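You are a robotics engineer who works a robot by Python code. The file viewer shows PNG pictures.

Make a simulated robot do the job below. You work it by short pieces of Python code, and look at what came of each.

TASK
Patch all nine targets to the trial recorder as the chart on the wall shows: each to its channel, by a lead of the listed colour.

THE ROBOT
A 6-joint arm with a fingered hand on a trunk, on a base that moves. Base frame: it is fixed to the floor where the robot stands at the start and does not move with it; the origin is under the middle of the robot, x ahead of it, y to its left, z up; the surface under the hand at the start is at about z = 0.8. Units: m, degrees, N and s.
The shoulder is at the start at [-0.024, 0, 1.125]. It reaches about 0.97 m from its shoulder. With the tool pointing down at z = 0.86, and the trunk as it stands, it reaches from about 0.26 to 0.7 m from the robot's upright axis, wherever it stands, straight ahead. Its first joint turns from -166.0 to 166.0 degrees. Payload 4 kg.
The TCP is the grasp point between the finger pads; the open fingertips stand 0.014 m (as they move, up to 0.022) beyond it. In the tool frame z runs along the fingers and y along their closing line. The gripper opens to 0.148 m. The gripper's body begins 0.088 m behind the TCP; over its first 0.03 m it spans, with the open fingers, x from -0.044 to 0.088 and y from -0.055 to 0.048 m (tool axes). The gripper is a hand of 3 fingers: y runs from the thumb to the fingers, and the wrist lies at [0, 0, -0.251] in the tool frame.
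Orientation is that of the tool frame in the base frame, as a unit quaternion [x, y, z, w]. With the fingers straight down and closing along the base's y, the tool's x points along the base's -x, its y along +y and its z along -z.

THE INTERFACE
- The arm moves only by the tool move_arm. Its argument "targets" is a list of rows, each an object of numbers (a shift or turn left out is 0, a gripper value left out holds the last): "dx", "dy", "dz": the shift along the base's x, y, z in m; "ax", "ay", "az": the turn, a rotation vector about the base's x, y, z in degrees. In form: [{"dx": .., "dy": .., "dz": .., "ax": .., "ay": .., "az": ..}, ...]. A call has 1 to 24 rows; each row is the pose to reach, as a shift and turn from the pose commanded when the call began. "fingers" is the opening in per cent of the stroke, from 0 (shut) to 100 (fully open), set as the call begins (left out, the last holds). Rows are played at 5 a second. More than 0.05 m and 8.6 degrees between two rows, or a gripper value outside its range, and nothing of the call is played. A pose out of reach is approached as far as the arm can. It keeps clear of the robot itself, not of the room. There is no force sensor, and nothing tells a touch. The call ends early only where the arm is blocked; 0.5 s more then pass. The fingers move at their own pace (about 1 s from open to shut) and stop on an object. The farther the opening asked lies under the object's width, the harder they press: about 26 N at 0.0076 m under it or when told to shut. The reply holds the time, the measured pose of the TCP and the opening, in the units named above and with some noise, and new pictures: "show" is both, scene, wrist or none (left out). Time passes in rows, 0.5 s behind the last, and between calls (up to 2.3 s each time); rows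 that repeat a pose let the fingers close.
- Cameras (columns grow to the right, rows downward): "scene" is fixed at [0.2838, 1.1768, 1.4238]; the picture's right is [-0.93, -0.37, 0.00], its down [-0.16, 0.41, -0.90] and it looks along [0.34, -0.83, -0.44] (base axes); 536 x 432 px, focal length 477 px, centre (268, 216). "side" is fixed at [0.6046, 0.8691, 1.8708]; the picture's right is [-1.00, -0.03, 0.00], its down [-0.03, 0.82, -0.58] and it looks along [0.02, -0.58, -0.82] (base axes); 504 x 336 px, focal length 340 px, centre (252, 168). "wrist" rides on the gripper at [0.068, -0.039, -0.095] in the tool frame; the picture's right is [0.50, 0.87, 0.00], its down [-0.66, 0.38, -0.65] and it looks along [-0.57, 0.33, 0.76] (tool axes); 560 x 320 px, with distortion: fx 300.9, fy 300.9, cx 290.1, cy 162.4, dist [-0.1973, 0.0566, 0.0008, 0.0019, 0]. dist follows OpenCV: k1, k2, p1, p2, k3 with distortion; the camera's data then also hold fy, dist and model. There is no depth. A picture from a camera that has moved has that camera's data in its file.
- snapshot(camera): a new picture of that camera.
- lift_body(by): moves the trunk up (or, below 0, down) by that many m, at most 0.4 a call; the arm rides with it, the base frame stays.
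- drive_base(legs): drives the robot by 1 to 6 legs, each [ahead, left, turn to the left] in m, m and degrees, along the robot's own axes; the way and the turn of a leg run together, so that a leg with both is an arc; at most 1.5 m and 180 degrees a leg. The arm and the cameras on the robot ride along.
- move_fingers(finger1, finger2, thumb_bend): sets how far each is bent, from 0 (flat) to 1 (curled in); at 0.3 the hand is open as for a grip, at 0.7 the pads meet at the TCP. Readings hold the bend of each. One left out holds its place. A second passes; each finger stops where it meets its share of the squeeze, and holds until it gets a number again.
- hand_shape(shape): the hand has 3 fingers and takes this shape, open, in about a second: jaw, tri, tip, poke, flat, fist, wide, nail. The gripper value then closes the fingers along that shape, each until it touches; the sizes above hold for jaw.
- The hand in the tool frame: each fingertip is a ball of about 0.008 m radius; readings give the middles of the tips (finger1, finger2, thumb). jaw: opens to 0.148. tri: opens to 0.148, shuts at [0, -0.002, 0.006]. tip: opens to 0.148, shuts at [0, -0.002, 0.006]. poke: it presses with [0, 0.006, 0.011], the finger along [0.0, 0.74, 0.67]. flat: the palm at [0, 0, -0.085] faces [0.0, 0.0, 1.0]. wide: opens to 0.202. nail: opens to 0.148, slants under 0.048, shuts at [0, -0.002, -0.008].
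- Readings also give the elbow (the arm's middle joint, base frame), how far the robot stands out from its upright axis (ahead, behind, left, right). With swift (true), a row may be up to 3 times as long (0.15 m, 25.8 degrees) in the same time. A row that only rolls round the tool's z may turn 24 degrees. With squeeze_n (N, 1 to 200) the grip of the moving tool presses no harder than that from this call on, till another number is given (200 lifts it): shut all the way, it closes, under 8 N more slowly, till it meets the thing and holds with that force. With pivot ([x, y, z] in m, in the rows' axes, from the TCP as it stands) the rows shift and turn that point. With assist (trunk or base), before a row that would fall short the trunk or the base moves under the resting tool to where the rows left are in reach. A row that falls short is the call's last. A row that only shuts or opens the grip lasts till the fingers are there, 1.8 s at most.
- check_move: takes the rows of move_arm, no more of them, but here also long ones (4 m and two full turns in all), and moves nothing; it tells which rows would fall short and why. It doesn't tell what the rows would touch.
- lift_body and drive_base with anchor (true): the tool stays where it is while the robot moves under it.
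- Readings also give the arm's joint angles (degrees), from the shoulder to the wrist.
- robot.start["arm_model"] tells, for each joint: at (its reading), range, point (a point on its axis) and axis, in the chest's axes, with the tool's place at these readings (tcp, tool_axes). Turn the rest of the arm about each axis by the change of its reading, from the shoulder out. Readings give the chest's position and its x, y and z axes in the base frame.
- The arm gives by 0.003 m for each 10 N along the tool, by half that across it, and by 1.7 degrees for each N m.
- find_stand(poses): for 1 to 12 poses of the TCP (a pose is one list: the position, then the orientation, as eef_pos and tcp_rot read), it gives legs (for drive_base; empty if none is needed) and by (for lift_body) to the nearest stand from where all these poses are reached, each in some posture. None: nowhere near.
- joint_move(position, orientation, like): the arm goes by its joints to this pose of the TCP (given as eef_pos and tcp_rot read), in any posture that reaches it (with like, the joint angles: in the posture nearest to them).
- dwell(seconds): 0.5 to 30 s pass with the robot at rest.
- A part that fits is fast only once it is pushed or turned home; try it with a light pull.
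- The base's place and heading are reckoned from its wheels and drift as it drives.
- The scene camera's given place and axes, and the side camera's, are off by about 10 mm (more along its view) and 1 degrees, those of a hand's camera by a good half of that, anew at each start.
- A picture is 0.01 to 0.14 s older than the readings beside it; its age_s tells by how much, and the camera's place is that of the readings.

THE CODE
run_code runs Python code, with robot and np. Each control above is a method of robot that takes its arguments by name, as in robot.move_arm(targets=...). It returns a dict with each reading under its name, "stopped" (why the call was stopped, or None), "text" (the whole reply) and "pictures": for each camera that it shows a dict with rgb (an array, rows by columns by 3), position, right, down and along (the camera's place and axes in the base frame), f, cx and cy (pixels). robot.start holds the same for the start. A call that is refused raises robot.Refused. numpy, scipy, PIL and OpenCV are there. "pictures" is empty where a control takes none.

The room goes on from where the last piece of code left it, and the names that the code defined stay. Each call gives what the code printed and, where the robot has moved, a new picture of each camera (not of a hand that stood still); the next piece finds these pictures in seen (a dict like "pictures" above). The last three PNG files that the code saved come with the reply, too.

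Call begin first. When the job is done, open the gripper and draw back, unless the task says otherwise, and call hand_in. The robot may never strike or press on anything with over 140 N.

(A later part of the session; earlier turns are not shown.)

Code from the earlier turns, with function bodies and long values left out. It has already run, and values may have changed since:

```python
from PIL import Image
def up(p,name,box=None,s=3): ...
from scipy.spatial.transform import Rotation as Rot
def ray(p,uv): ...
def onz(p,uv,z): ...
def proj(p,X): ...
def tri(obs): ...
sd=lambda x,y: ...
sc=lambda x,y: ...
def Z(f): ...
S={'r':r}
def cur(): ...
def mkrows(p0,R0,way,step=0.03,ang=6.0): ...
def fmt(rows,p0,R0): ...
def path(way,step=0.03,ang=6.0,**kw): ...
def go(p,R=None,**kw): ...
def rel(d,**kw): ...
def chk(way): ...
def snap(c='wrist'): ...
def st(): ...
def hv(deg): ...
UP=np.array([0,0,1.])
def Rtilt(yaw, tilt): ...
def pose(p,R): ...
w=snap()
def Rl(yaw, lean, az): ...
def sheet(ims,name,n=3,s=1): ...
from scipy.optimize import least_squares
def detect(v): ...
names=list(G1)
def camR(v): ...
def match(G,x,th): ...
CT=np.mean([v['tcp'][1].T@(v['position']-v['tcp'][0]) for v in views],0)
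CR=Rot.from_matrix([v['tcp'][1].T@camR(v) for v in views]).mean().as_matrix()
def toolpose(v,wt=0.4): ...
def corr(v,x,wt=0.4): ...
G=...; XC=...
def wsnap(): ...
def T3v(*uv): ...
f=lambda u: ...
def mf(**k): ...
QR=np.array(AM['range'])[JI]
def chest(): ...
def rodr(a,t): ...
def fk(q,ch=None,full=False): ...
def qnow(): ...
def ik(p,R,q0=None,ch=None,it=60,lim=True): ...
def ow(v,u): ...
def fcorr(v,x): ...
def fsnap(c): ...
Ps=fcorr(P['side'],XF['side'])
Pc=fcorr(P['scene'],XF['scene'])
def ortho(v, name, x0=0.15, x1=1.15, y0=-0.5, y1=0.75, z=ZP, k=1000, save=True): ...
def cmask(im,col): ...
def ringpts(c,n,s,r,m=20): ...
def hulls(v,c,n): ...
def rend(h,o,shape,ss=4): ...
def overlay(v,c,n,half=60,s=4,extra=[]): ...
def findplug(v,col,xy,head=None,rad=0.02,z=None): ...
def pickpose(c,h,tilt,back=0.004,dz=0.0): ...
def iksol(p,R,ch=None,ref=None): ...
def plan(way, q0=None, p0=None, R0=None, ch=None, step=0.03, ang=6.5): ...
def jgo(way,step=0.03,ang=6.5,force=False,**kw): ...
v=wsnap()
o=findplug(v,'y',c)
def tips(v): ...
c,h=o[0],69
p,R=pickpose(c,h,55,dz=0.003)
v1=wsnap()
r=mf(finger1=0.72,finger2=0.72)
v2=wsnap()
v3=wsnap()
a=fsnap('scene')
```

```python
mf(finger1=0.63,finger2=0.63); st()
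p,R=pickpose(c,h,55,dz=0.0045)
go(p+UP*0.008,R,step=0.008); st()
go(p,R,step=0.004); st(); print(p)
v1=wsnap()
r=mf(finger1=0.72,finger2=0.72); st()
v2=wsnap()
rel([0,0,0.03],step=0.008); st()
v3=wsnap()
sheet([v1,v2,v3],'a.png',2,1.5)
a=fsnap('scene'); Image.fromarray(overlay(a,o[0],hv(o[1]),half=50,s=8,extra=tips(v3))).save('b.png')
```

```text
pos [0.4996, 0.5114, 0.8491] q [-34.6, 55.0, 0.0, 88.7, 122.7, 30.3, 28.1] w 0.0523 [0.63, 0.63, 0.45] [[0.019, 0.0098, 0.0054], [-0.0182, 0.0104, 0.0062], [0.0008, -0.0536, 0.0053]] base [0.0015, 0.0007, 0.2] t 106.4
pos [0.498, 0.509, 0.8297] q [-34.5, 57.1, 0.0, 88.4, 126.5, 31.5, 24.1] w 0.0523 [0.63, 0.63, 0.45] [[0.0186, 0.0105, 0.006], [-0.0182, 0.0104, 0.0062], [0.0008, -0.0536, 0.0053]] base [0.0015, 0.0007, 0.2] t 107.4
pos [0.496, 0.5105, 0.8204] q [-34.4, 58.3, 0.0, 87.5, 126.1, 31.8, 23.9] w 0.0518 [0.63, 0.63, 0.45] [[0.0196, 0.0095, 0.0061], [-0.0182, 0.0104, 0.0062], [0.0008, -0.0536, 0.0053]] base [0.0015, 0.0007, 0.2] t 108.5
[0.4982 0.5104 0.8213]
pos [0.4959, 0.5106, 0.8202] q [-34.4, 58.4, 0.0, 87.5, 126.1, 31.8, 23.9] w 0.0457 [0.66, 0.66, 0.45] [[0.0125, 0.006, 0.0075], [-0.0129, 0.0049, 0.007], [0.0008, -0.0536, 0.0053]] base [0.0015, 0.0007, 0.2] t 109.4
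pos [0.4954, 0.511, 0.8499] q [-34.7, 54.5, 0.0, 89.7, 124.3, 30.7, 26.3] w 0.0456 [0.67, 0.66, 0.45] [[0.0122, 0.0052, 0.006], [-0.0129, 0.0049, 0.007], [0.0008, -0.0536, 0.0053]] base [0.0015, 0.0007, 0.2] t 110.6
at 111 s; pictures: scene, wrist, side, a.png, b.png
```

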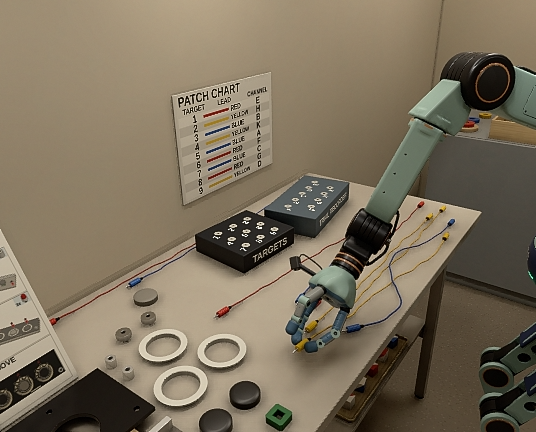

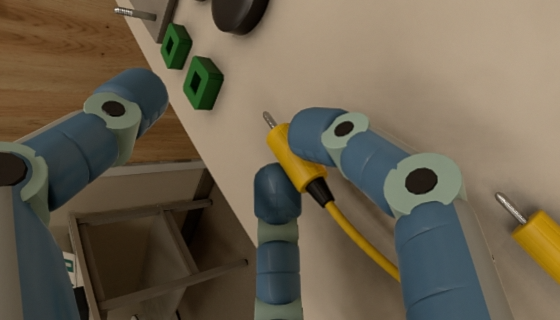

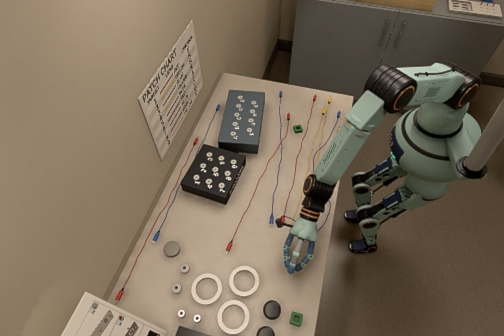

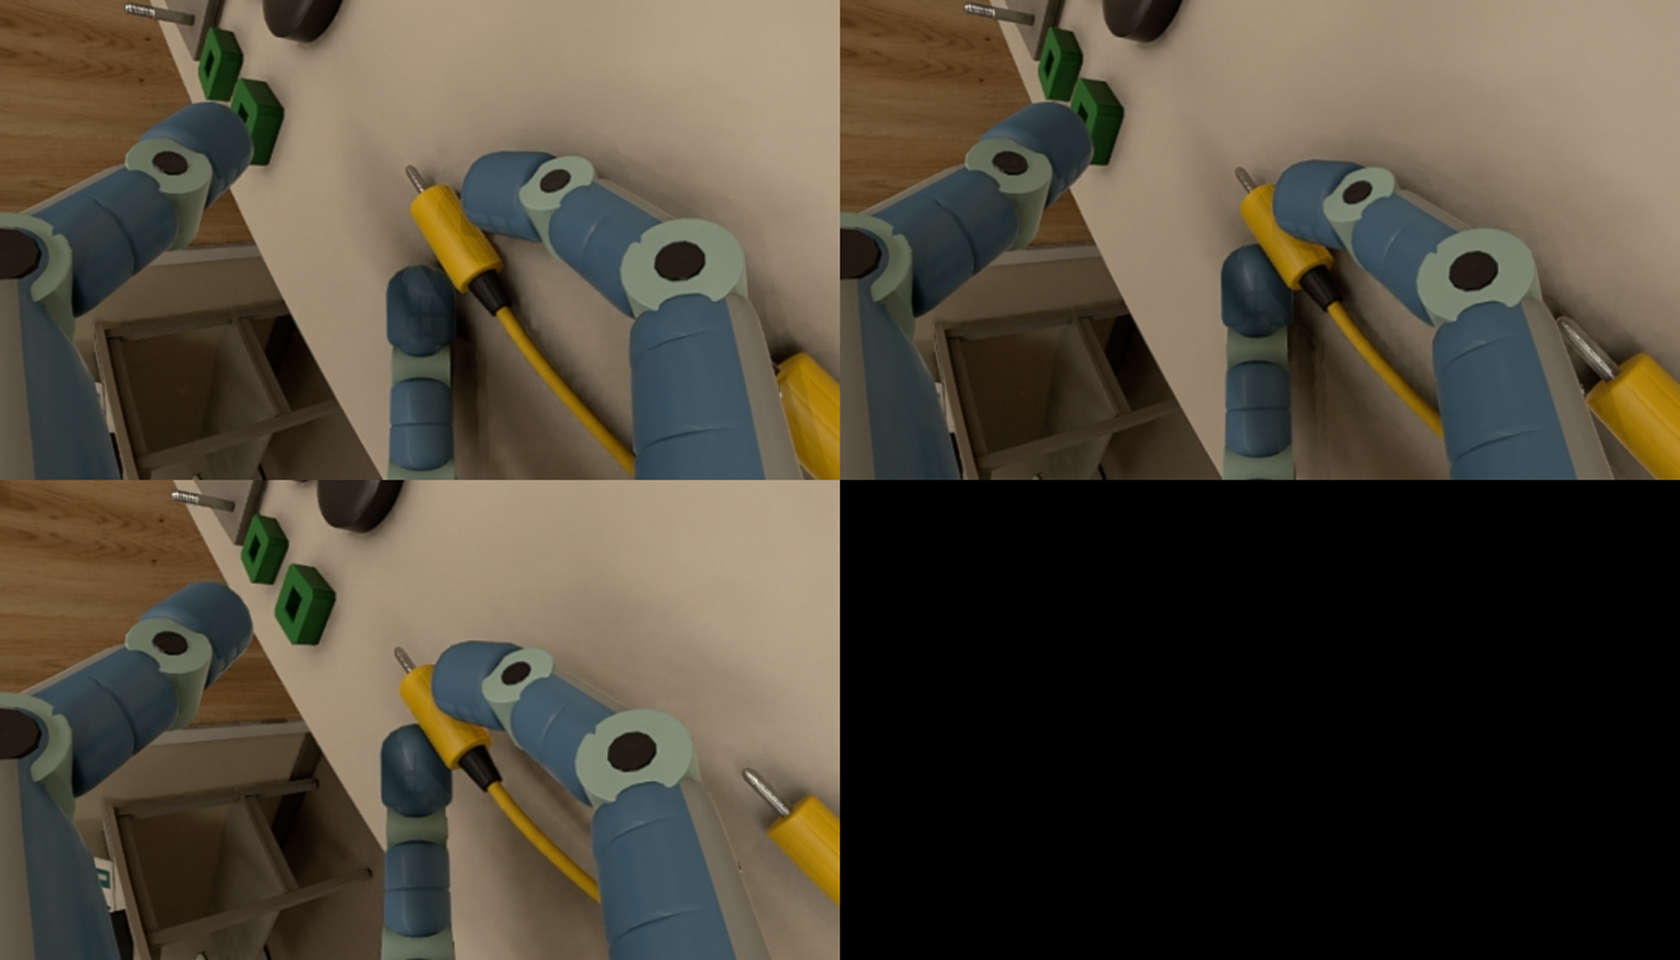

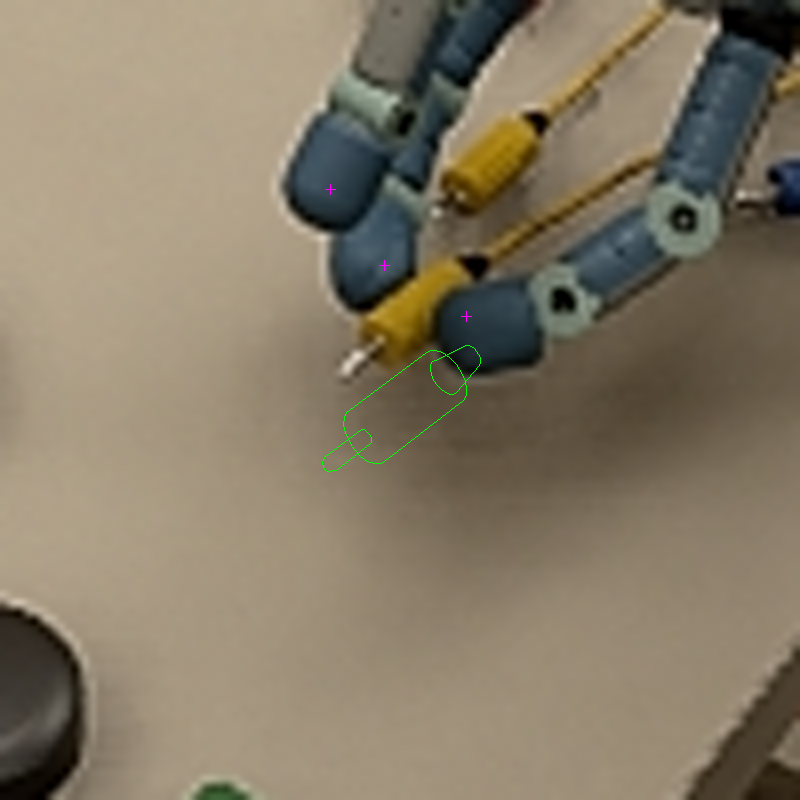

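```python
rel([0,0,-0.006],step=0.008)
ims=[]
for b in [0.6,0.65,0.68,0.70,0.72,0.75]:
    mf(thumb_bend=b); st(); v=wsnap(); ims.append(v['rgb'][40:260,170:400])
sheet(ims,'a.png',3,2.4)
a=fsnap('scene'); up(a,'b.png',(260,300,360,390),8)
```

```text
pos [0.4959, 0.5122, 0.8448] q [-34.6, 55.4, 0.0, 89.0, 124.4, 30.9, 26.1] w 0.0218 [0.67, 0.66, 0.59] [[0.0122, 0.0052, 0.006], [-0.0129, 0.0049, 0.007], [-0.0001, -0.029, 0.0065]] base [0.0015, 0.0007, 0.2] t 112.3
pos [0.4959, 0.5122, 0.8448] q [-34.6, 55.4, 0.0, 89.0, 124.4, 30.9, 26.1] w 0.0114 [0.67, 0.66, 0.65] [[0.0122, 0.0052, 0.006], [-0.0129, 0.0049, 0.007], [0.0005, -0.0179, 0.0066]] base [0.0015, 0.0007, 0.2] t 113.1
pos [0.4959, 0.5122, 0.8448] q [-34.6, 55.4, 0.0, 89.0, 124.4, 30.9, 26.1] w 0.0061 [0.67, 0.66, 0.68] [[0.0122, 0.0052, 0.006], [-0.0129, 0.0049, 0.007], [0.0002, -0.0115, 0.0064]] base [0.0015, 0.0007, 0.2] t 114.0
pos [0.4959, 0.5122, 0.8448] q [-34.6, 55.4, 0.0, 89.0, 124.4, 30.9, 26.1] w 0.0029 [0.67, 0.66, 0.7] [[0.0122, 0.0052, 0.006], [-0.0129, 0.0049, 0.007], [0.0, -0.0077, 0.006]] base [0.0015, 0.0007, 0.2] t 114.9
pos [0.4959, 0.5122, 0.8448] q [-34.6, 55.4, 0.0, 89.0, 124.4, 30.9, 26.1] w 0.0018 [0.67, 0.66, 0.71] [[0.0119, 0.0063, 0.0079], [-0.0129, 0.0049, 0.007], [0.0004, -0.0047, 0.0031]] base [0.0015, 0.0007, 0.2] t 115.8
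pos [0.4959, 0.5122, 0.8449] q [-34.6, 55.3, 0.0, 89.0, 124.4, 30.9, 26.1] w 0.0001 [0.68, 0.68, 0.73] [[0.0091, 0.0071, 0.006], [-0.0095, 0.0061, 0.006], [0.0001, -0.0012, 0.0014]] base [0.0015, 0.0007, 0.2] t 116.7
at 117 s; pictures: scene, wrist, side, a.png, b.png
```

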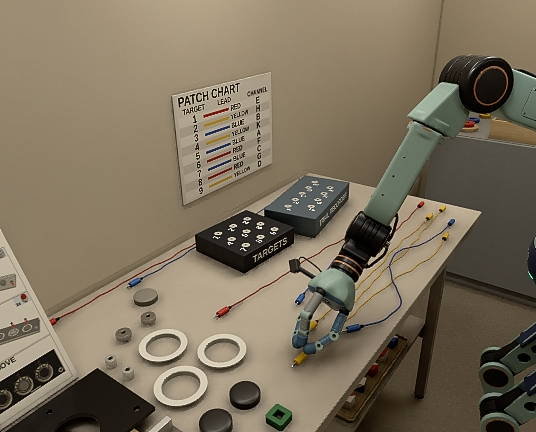

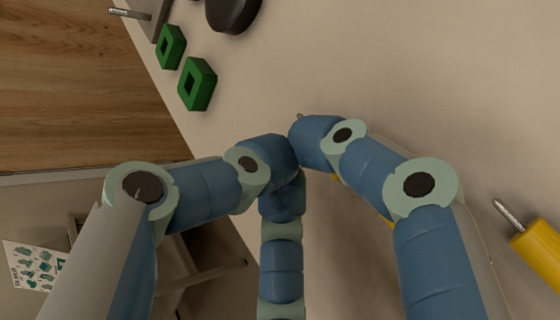

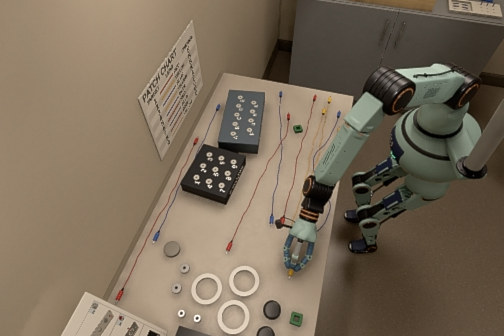

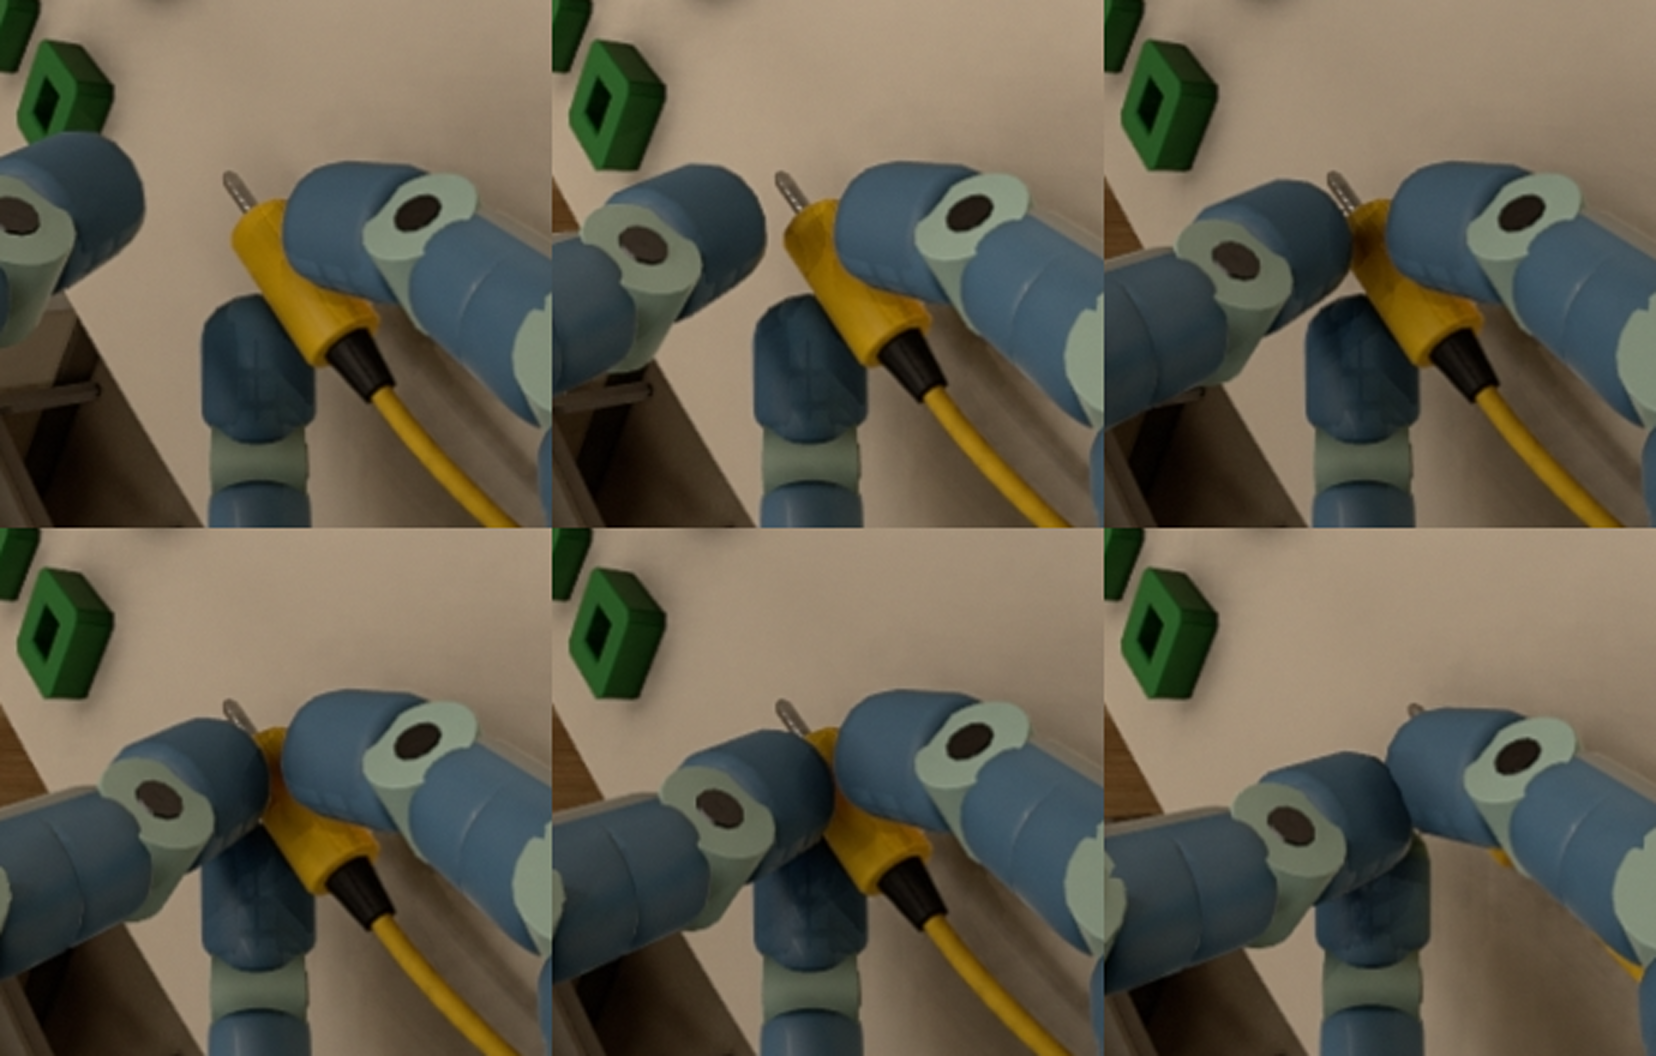

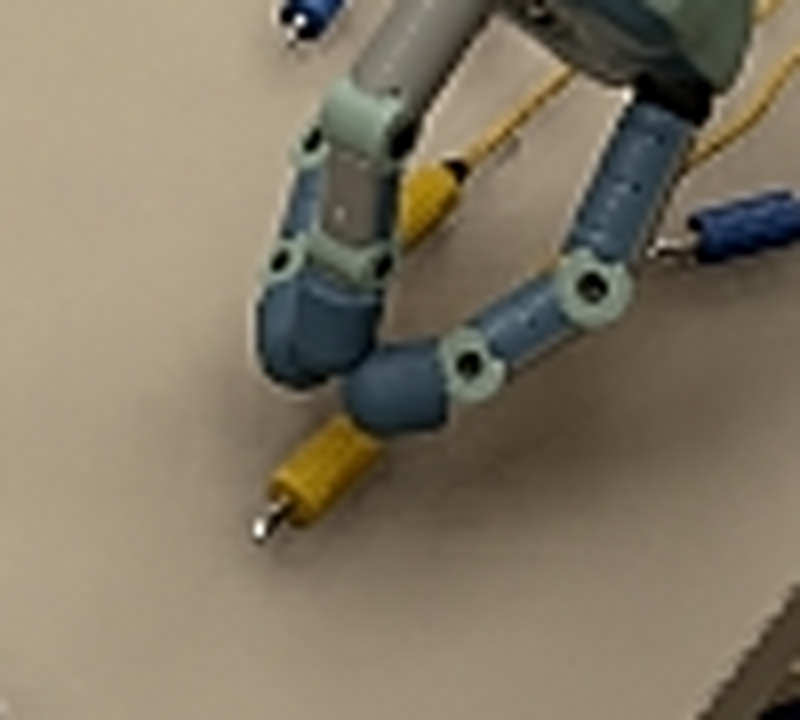

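```python
mf(finger1=0.6,finger2=0.6,thumb_bend=0.5)
rel([0,0,0.06])
AH=-14.4; EA,EB=hv(AH),hv(AH+90)
def ab(a,b,z): return EA*a+EB*b+UP*z
def toab(X): return np.array([X@EA,X@EB,X[2]])
for a in [0.76,0.78,0.80,0.82,0.84,0.86]:
  for lean in [0,10,20]:
    r=robot.find_stand(poses=[pose(ab(a,0.2,0.815),Rtilt(AH+180,-lean))])
    print(a,lean,r['text'].replace('\n',' '), None if not r.get('legs') else toab(np.array([*r['legs'][0][:2],0])))
```

```text
0.76 0 legs: [[0.225, 0.15, 0.0], [0.0, 0.0, -15.0]] by: -0.1 [0.1806 0.2012 0.    ]
0.76 10 legs: [[0.225, 0.15, 0.0], [0.0, 0.0, -15.0]] by: -0.1 [0.1806 0.2012 0.    ]
0.76 20 legs: [[0.15, 0.0, 0.0]] by: 0.0 [0.1453 0.0373 0.    ]
0.78 0 legs: [[0.225, 0.15, 0.0], [0.0, 0.0, -15.0]] by: -0.1 [0.1806 0.2012 0.    ]
0.78 10 legs: [[0.225, 0.15, 0.0], [0.0, 0.0, -15.0]] by: -0.1 [0.1806 0.2012 0.    ]
0.78 20 legs: [[0.15, 0.0, 0.0]] by: 0.0 [0.1453 0.0373 0.    ]
0.8 0 legs: [[0.225, 0.15, 0.0], [0.0, 0.0, -15.0]] by: -0.1 [0.1806 0.2012 0.    ]
0.8 10 legs: [[0.225, 0.15, 0.0], [0.0, 0.0, -15.0]] by: -0.1 [0.1806 0.2012 0.    ]
0.8 20 legs: [[0.225, 0.15, 0.0], [0.0, 0.0, -15.0]] by: -0.1 [0.1806 0.2012 0.    ]
0.82 0 legs: [[0.225, 0.15, 0.0], [0.0, 0.0, -15.0]] by: -0.1 [0.1806 0.2012 0.    ]
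0.82 10 legs: [[0.225, 0.15, 0.0], [0.0, 0.0, -15.0]] by: -0.1 [0.1806 0.2012 0.    ]
0.82 20 legs: [[0.225, 0.15, 0.0], [0.0, 0.0, -15.0]] by: -0.1 [0.1806 0.2012 0.    ]
0.84 0 legs: None by: None None
0.84 10 legs: [[0.225, 0.15, 0.0], [0.0, 0.0, -15.0]] by: -0.1 [0.1806 0.2012 0.    ]
0.84 20 legs: [[0.225, 0.15, 0.0], [0.0, 0.0, -15.0]] by: -0.1 [0.1806 0.2012 0.    ]
0.86 0 legs: None by: None None
0.86 10 legs: [[0.225, 0.15, 0.0], [0.0, 0.0, -15.0]] by: -0.1 [0.1806 0.2012 0.    ]
0.86 20 legs: [[0.225, 0.15, 0.0], [0.0, 0.0, -15.0]] by: -0.1 [0.1806 0.2012 0.    ]
at 119 s; pictures: scene, wrist, side
```

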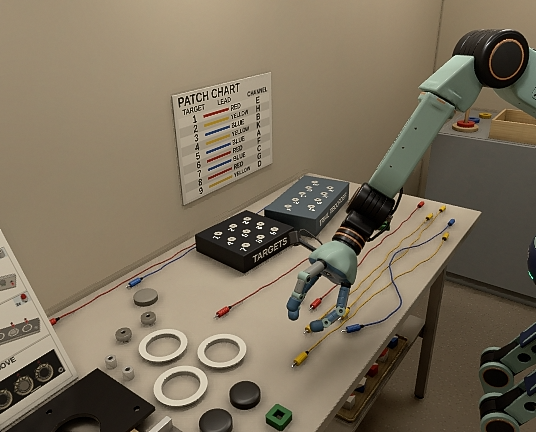

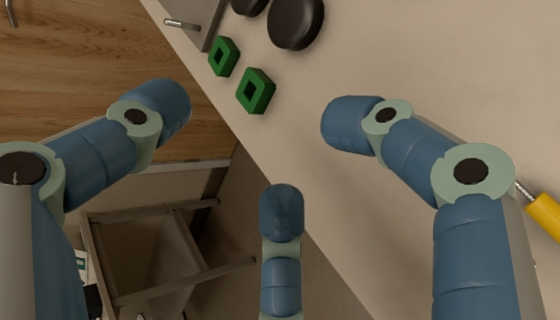

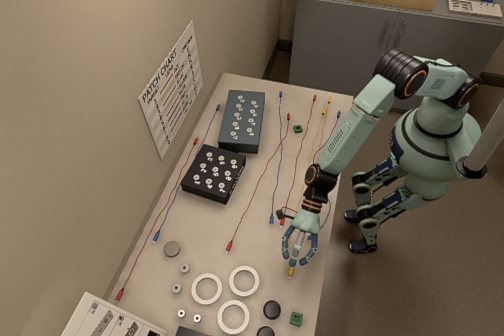

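```python
jgo([([0.48,0.40,1.15],Rtilt(166,-10))]); st()
ims=[]
def body():
    r=S['r']; print(r['chest position'],r['chest axes'][0],r['stands out'],r['trunk travel left (down, up)'],r['eef_pos'])
    a=snap('side')['rgb'][40:280,300:504]; b=snap('scene')['rgb'][192:432,332:536]; ims.append(np.vstack([a,b]))
body()
for by in [-0.1,-0.08]:
    S['r']=robot.lift_body(by=by); body()
S['r']=robot.lift_body(by=0.18); body()
sheet(ims,'a.png',4,2)
```

```text
pos [0.4802, 0.4014, 1.1497] q [-44.3, 34.5, 0.0, 54.9, -14.2, 79.8, 59.6] w 0.0477 [0.6, 0.6, 0.5] [[0.0229, 0.0132, 0.0064], [-0.022, 0.0131, 0.0062], [0.0001, -0.0446, 0.0062]] base [0.0015, 0.0007, 0.2] t 124.3
[-0.0547, 0.0001, 1.1286] [0.9913, 0.0, -0.1318] [0.525, 0.278, 0.509, 0.26] [-0.275, 0.042] [0.4802, 0.4014, 1.1497]
[-0.0674, 0.0005, 1.0329] [0.9824, 0.0, -0.1869] [0.526, 0.312, 0.509, 0.26] [-0.175, 0.142] [0.4799, 0.4012, 1.0491]
[-0.061, -0.0008, 0.9526] [0.9761, 0.0, -0.2172] [0.526, 0.317, 0.509, 0.26] [-0.095, 0.222] [0.4792, 0.4018, 0.9701]
[-0.0554, 0.0013, 1.1277] [0.9912, 0.0001, -0.1326] [0.525, 0.279, 0.509, 0.26] [-0.275, 0.042] [0.4794, 0.4007, 1.1494]
at 130 s; pictures: scene, wrist, side, a.png
```

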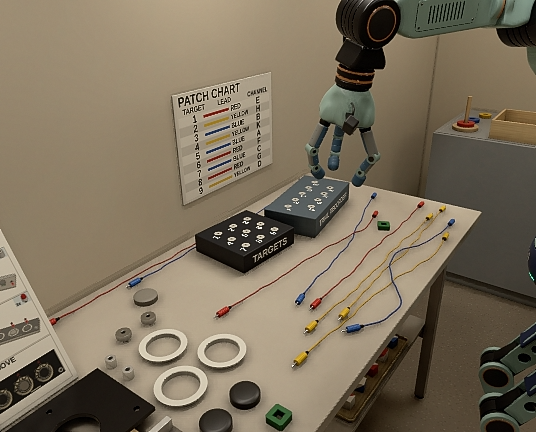

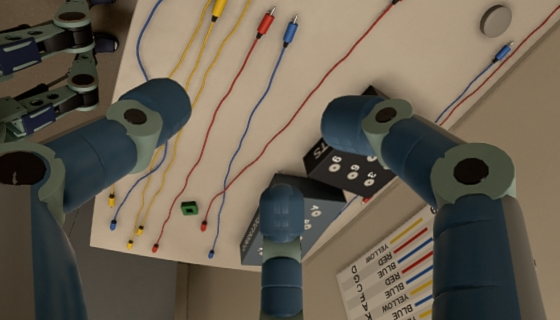

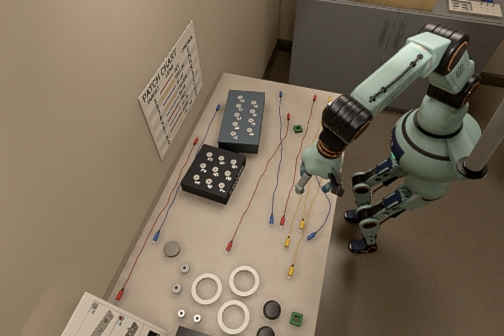

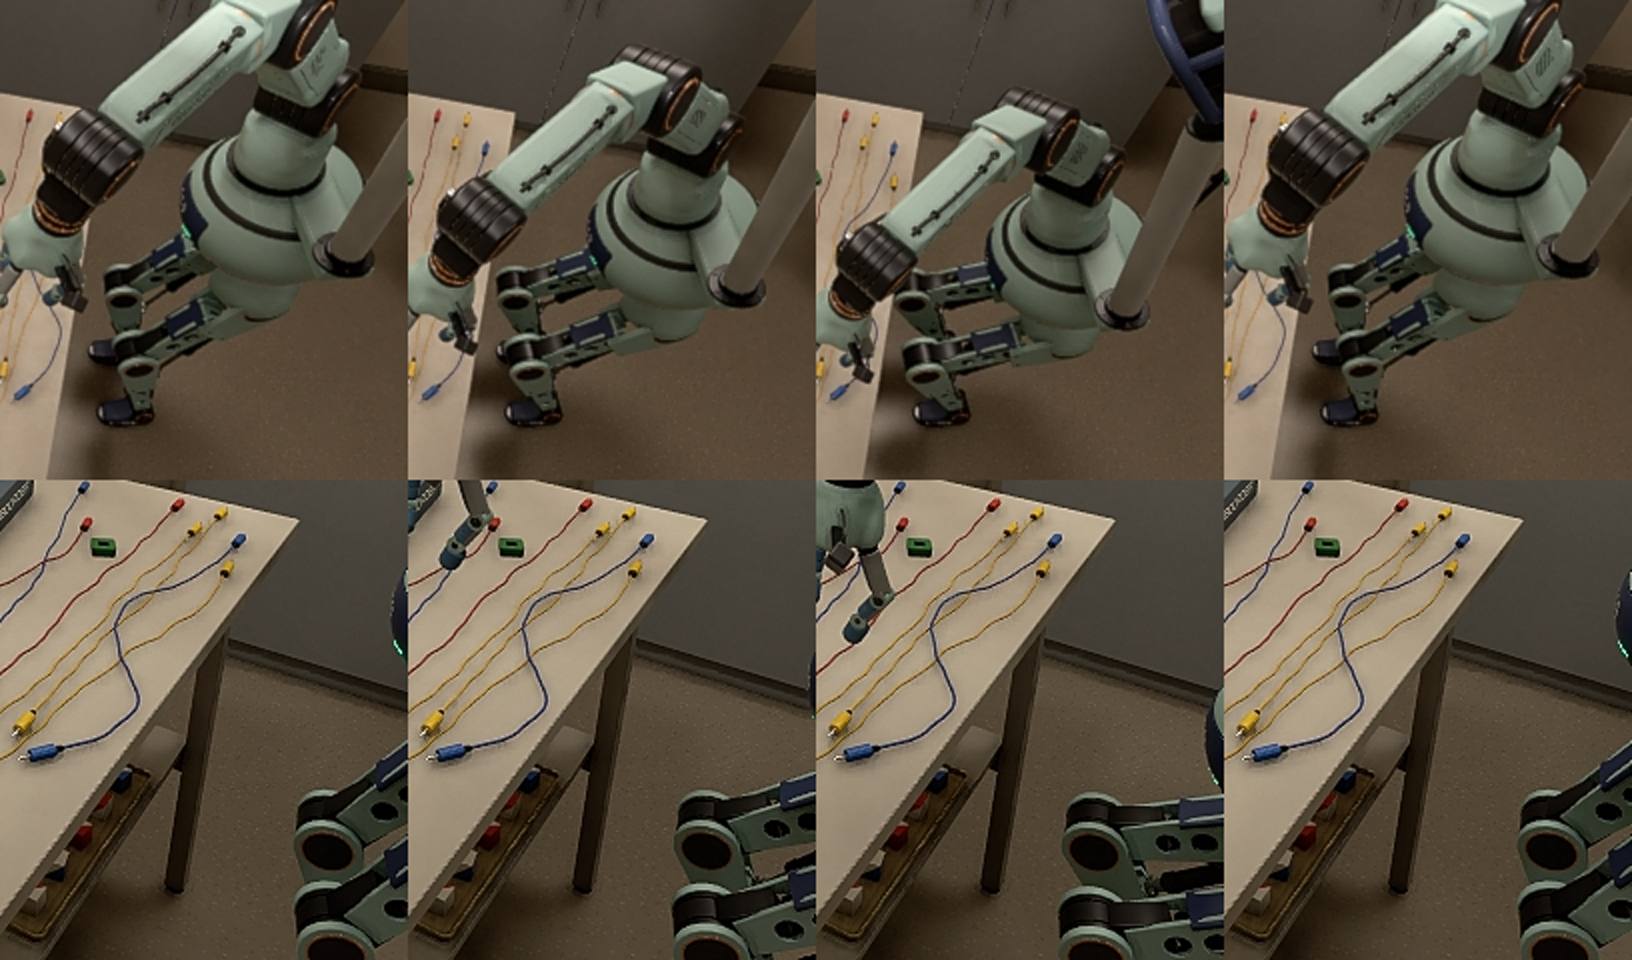

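```python
def ony(v,uv,y,n=np.array([0,1.,0])):
    o,d=ray(v,uv); return o+d*(y-o@n)/(d@n)
a=fsnap('scene'); b=fsnap('side')
for uv in [(527,250),(528,262),(535,235),(535,275)]: print('belly',ony(a,uv,0.0))
print('knee',ony(a,(480,372),-0.09),ony(a,(480,420),0.09))
print('knee tri',tri([(a,(497,376)),(b,(359,190))]))
print('leg foot',toab(onz(a,(420,397),0.0)), 'shelf corner/edge',[toab(ony(a,(422,323),aa,EA)) for aa in (0.28,0.3,0.33)],[toab(ony(a,(352,425),aa,EA)) for aa in (0.28,0.3,0.33)])
up(a,'a.png',(320,180,536,432),4); up(b,'b.png',(320,60,504,280),4)
```

```text
belly [0.0843 0.     0.8393]
belly [0.0759 0.     0.8067]
belly [0.0752 0.     0.8825]
belly [ 0.054  -0.      0.7735]
knee [ 0.1157 -0.09    0.3547] [0.1136 0.09   0.3417]
knee tri (array([ 0.079 , -0.0619,  0.3738]), [0.0075, 0.0075])
leg foot [ 0.337 -0.209  0.   ] shelf corner/edge [array([0.28  , 0.1175, 0.5909]), array([0.3   , 0.0443, 0.5345]), array([ 0.33  , -0.0655,  0.4499])] [array([0.28  , 0.5347, 0.592 ]), array([0.3   , 0.4893, 0.5357]), array([0.33  , 0.4213, 0.4512])]
at 130 s; pictures: a.png, b.png
```

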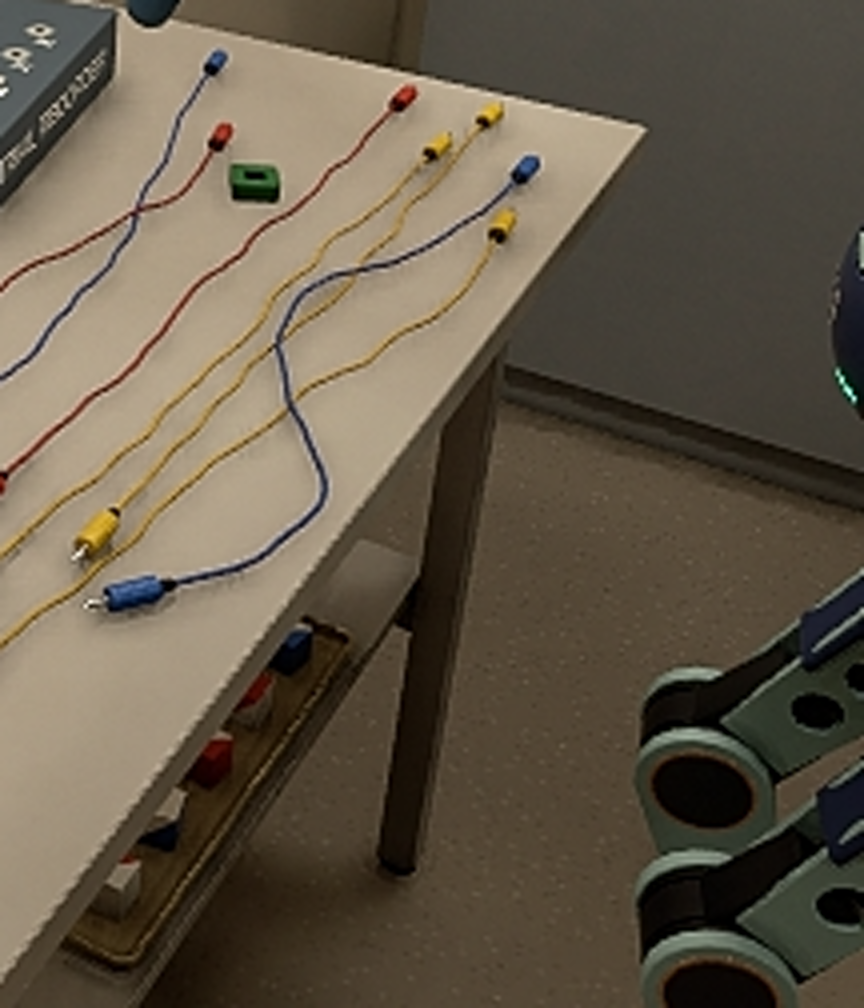

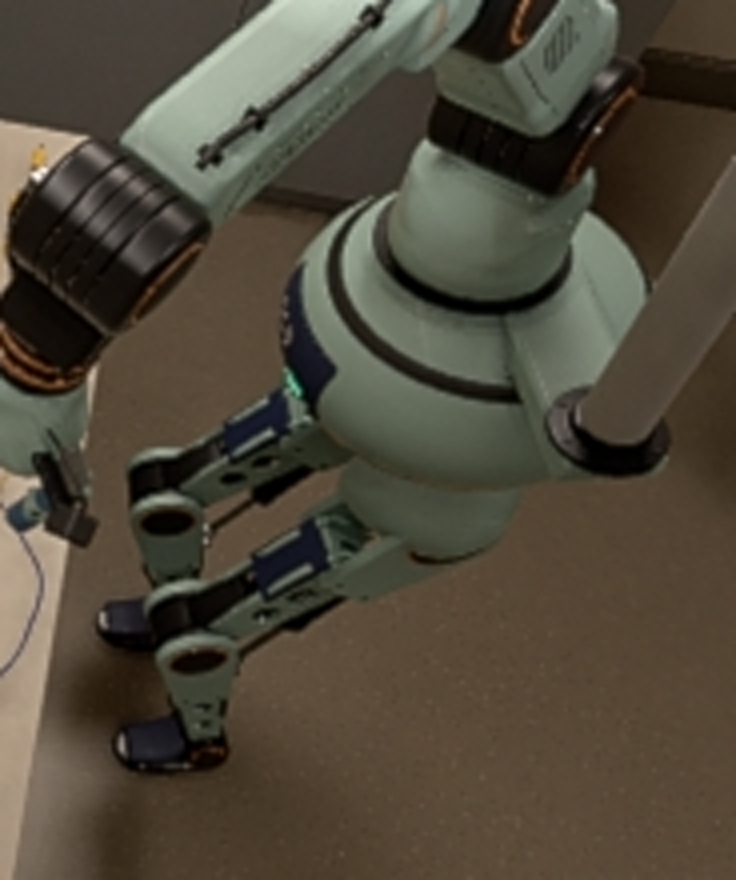

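```python
def toolcam():
    v=dict(w); o=CT+CR@XC[:3]; Rc=CR@Rot.from_rotvec(XC[3:]).as_matrix()
    v['position'],v['right'],v['down'],v['along']=o,Rc[:,0],Rc[:,1],Rc[:,2]; return v
TC=toolcam()
r1=np.array([.866,.5,0]); n1=np.array([.5,-.866,0])
for nm,u in {'k.665':(421,181),'d.665':(344,128),'k.63':(453,174),'d.63':(370,120),'k.59':(477,171),'d.59':(392,113),'k.3':(548,169),'d.3':(514,74),'k nail15':(766-256,1128-960),'d nail15':(640-256,1089-960)}.items():
    X=ony(TC,u,0.0085,n1); print(nm,round(X@r1,4),round(X[2],4), np.linalg.norm(X-TC['position'])/301*40)
for nm,u in {'tk1.0':(200,215),'td1.0':(315,232),'tk.9':(466-288,843-640),'td.9':(578-288,843-640),'tk.7':(425-288,505-320),'td.7':(524-288,472-320)}.items():
    X=ony(TC,u,0.0085,np.array([1.,0,0])); print(nm,X)
```

```text
k.665 0.0436 -0.0364 0.009518186013927248
d.665 0.0295 -0.0049 0.01274170331950077
k.63 0.0506 -0.038 0.009464477627038876
d.63 0.0379 -0.0067 0.012454398084194924
k.59 0.0553 -0.0397 0.009428073502870508
d.59 0.0446 -0.0081 0.012310507707048036
k.3 0.0672 -0.046 0.0094119424175488
d.3 0.0788 -0.0146 0.012660596337480236
k nail15 0.0613 -0.0423 0.0094246433285663
d nail15 0.0406 -0.0136 0.011719444822934244
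tk1.0 [ 0.0085 -0.025  -0.0378]
td1.0 [ 0.0085  0.0081 -0.0305]
tk.9 [ 0.0085 -0.0309 -0.0366]
td.9 [ 0.0085 -0.0002 -0.0228]
tk.7 [ 0.0085 -0.0413 -0.0359]
td.7 [ 0.0085 -0.0194 -0.0102]
at 130 s; pictures: none, as the robot has not moved
```

```python
S['T']=np.zeros(4)  # x,y,z,yaw: world from odometry
def TW():
    t=S['T']; return rodr(UP,t[3]),t[:3].copy()
def cur():
    r=S['r']; A,t=TW(); return A@np.array(r['eef_pos'],float)+t,A@Rot.from_quat(r['tcp_rot']).as_matrix()
def chest():
    r=S['r']; A,t=TW(); return A@np.array(r['chest position'])+t,A@np.array(r['chest axes']).T
def fmt(rows,p0,R0):
    A,_=TW(); out=[]
    for p,R in rows:
        d=A.T@(p-p0);a=A.T@np.degrees(Rot.from_matrix(R@R0.T).as_rotvec())
        out.append(dict(dx=float(d[0]),dy=float(d[1]),dz=float(d[2]),ax=float(a[0]),ay=float(a[1]),az=float(a[2])))
    return out
def xform(v,A,t):
    q=dict(v); q['position']=A@v['position']+t
    for k in ('right','down','along'): q[k]=A@v[k]
    if 'tool' in v: q['tool']=(A@v['tool'][0]+t,A@v['tool'][1])
    return q
def wsnap():
    v=snap('wrist'); v=xform(v,*TW()); return corr(v,XC)
def fsnap(c):
    v=dict(Ps if c=='side' else Pc); v['rgb']=snap(c)['rgb']; return v
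def basew():
    x,y,h=S['r']['robot x, y, heading']; A,t=TW(); return toab(A@np.array([x,y,0])+t)[:2],h+np.degrees(S['T'][3])
def drive(a,b):
    (a0,b0),h=basew(); legs=[]
    if abs(h-AH)>1.5: legs.append([0,0,float(AH-h)]); h=AH
    d=ab(a-a0,b-b0,0); legs.append([float(d@hv(h)),float(d@hv(h+90)),0])
    r=robot.drive_base(legs=legs); S['r']=r; print('drive',legs,r['stopped'],basew()); return r
r=drive(0.10,0.22); print(r['text'])
```

```text
drive [[0, 0, -14.6], [0.09881806649543534, 0.2189738259451792, 0]] None (array([0.0955, 0.2152]), np.float64(-14.4))
clock: 134.0
eef_pos: [0.7156, 0.4538, 1.1499]
tcp_rot: [0.856, 0.509, 0.046, 0.077]
width: 0.0477
shape: fingers
bend: [0.6, 0.6, 0.5]
fingertips: [[0.0229, 0.0132, 0.0064], [-0.022, 0.0131, 0.0062], [0.0001, -0.0446, 0.0062]]
joint angles: [-44.4, 34.5, 0.0, 54.5, -14.2, 80.2, 59.5]
elbow: [0.3758, 0.3062, 1.3861]
trunk travel left (down, up): [-0.274, 0.043]
robot x, y, heading: [0.146, 0.1847, -14.4]
stands out: [0.526, 0.279, 0.509, 0.26]
chest position: [0.0975, 0.2015, 1.1287]
chest axes: [[0.9592, -0.2494, -0.1334], [0.2516, 0.9678, -0.0002], [0.1292, -0.0333, 0.9911]]
at 134 s; pictures: scene, wrist, side
```

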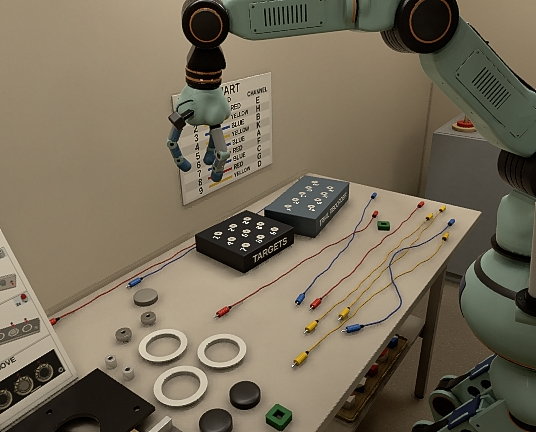

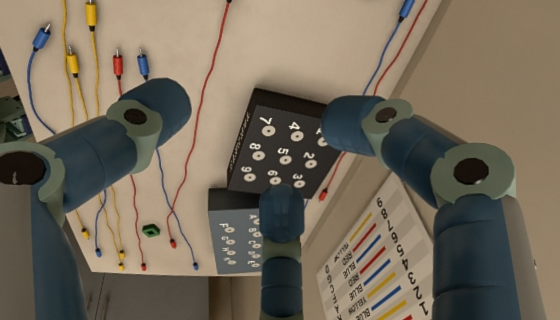

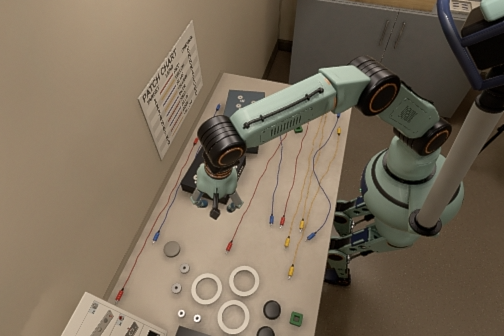

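```python
def socket_obs(v,th=0.018):
    ob=[]
    for d in detect(v):
        k=min(names,key=lambda k:np.linalg.norm(onz(v,d[:2],G[k][2])-G[k]))
        if np.linalg.norm(onz(v,d[:2],G[k][2])-G[k])<th: ob.append((k,d[:2]))
    return ob
def reloc(vs,th=0.018):
    ob=[socket_obs(v,th) for v in vs]; c0=np.array([0.7,0.0,0])
    def tf(x):
        A=rodr(UP,x[3]); return A,c0-A@c0+x[:3]
    def res(x):
        A,t=tf(x); return np.concatenate([proj(xform(v,A,t),G[k])[0]-u for v,o in zip(vs,ob) for k,u in o]+[[x[2]/0.001,x[3]/0.02]])
    s=least_squares(res,np.zeros(4),x_scale=0.01,loss='soft_l1')
    A,t=tf(s.x); A0,t0=TW(); S['T']=np.r_[A@t0+t,S['T'][3]+s.x[3]]
    print('reloc',[len(o) for o in ob],s.x[:3],round(np.degrees(s.x[3]),2),'rms',np.sqrt(np.mean(s.fun**2)).round(2),basew())
mf(finger1=0.35,finger2=0.35,thumb_bend=0.35)
vs=[]
for p,R in [([0.72,0.20,1.0],Rtilt(166,-10)),([0.66,-0.02,1.0],Rtilt(150,-10)),([0.64,-0.08,1.0],Rtilt(-140,-5))]:
    jgo([(p,R)],step=0.04); vs.append(wsnap())
reloc(vs); st()
sheet(vs,'a.png',3)
```

```text
off by [ 0.0002 -0.0012 -0.0033] 0.4
reloc [10, 8, 10] [ 0.0002 -0.0013  0.    ] -0.29 rms 0.42 (array([0.0963, 0.2172]), np.float64(-14.694249813404781))
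pos [0.6411, -0.0794, 1.0027] q [16.0, 30.1, 0.0, 83.9, 8.5, 56.7, -74.7] w 0.1106 [0.35, 0.35, 0.35] [[0.0629, 0.0359, 0.0064], [-0.0635, 0.0361, 0.0062], [0.0, -0.0729, 0.0057]] base [0.1462, 0.1849, -14.4] t 141.7
at 142 s; pictures: scene, wrist, side, a.png
```

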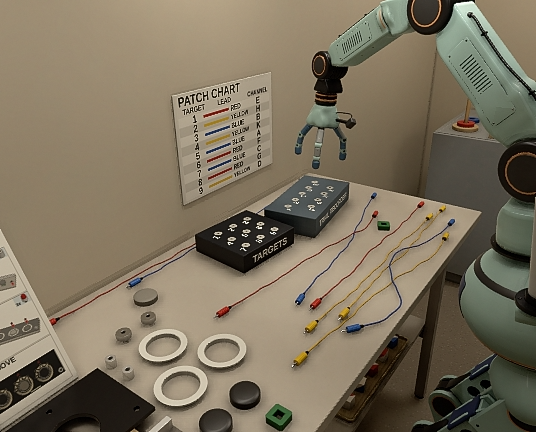

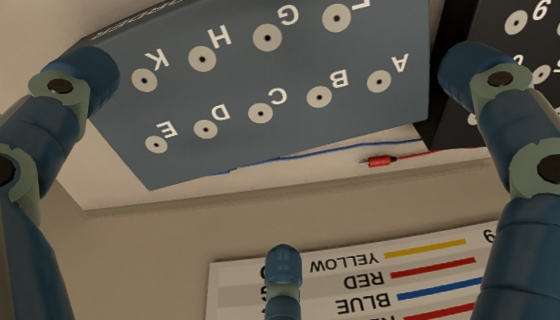

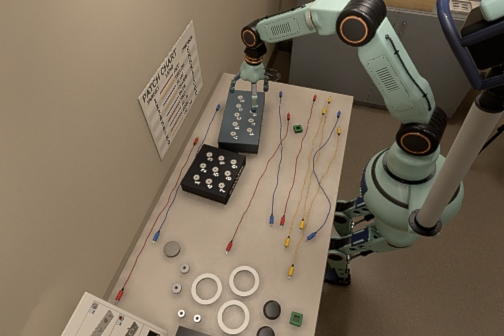

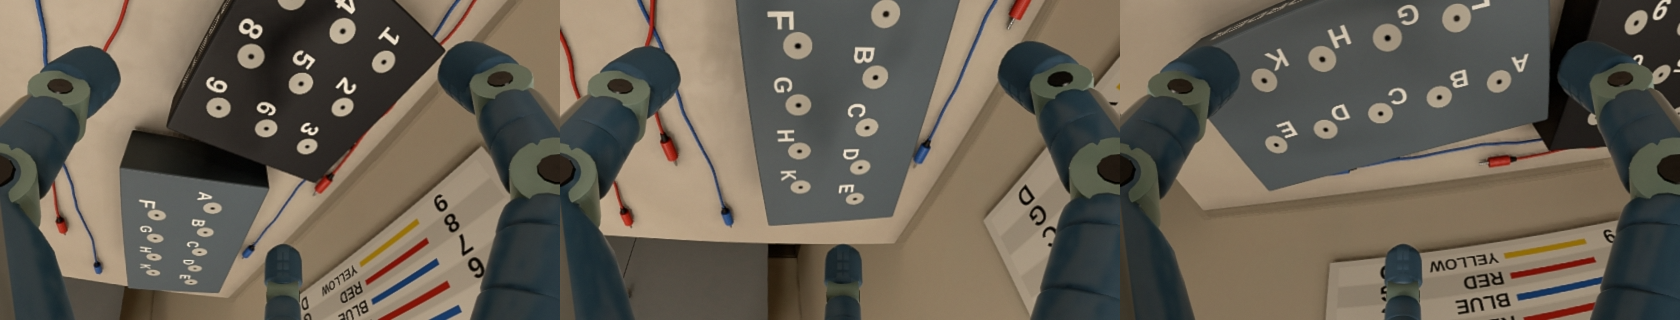

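```python
def camdown(X,yaw,pitch=0,az=AH):
    # tool pose that puts the camera at X, looking down (swung by pitch toward az); the tool z leans toward yaw
    Rc=camR(TC); al=Rc[:,2]; t=np.array([0,0,1.])-al*al[2]; t/=np.linalg.norm(t)
    Rw=np.stack([-UP,hv(yaw),np.cross(-UP,hv(yaw))],1)@np.stack([al,t,np.cross(al,t)],1).T
    Rw=Rot.from_rotvec(np.cross(-UP,hv(az))*np.radians(pitch)).as_matrix()@Rw
    return X-Rw@TC['position'],Rw
bv=[]
for X,yw in [(ab(0.72,0.02,1.08),AH-60),(ab(0.74,0.22,1.08),AH-50),(ab(0.72,0.55,1.08),AH+50),(ab(0.68,0.66,1.08),AH+60)]:
    p,R=camdown(X,yw,15); print(toab(p),iksol(p,R))
```

```text
[0.7511 0.0247 0.9726] (array([   5.385 ,   36.9494,   92.9063,  -86.7924,   30.0173, -105.4304]), True)
[0.7703 0.225  0.9724] (array([ -13.8522,   38.7984,   90.7473,  -83.7349,   40.1781, -104.9641]), True)
[0.7439 0.5505 0.9707] (array([-22.1899,  39.0251,  91.3519, 118.5213,  13.8451, -27.5865]), True)
[0.7039 0.6596 0.9707] (array([-31.443 ,  42.0374,  84.864 ,  95.3781,  10.1992,  -6.6836]), True)
at 142 s; pictures: none, as the robot has not moved
```

```python
mf(finger1=0.45,finger2=0.45,thumb_bend=0.4)
bv=[]
for p,R in [(ab(0.76,0.10,0.97),Rl(175,12,AH)),(ab(0.77,0.30,0.97),Rl(175,12,AH)),(ab(0.77,0.50,0.97),Rl(-150,15,AH)),(ab(0.72,0.52,0.97),Rl(-70,15,AH+30))]:
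    jgo([(p,R)],step=0.04); bv.append(wsnap())
sheet(bv,'a.png',2,1.5)
```

```text
off by [ 0.0004 -0.0012 -0.0031] 0.0
at 151 s; pictures: scene, wrist, side, a.png
```

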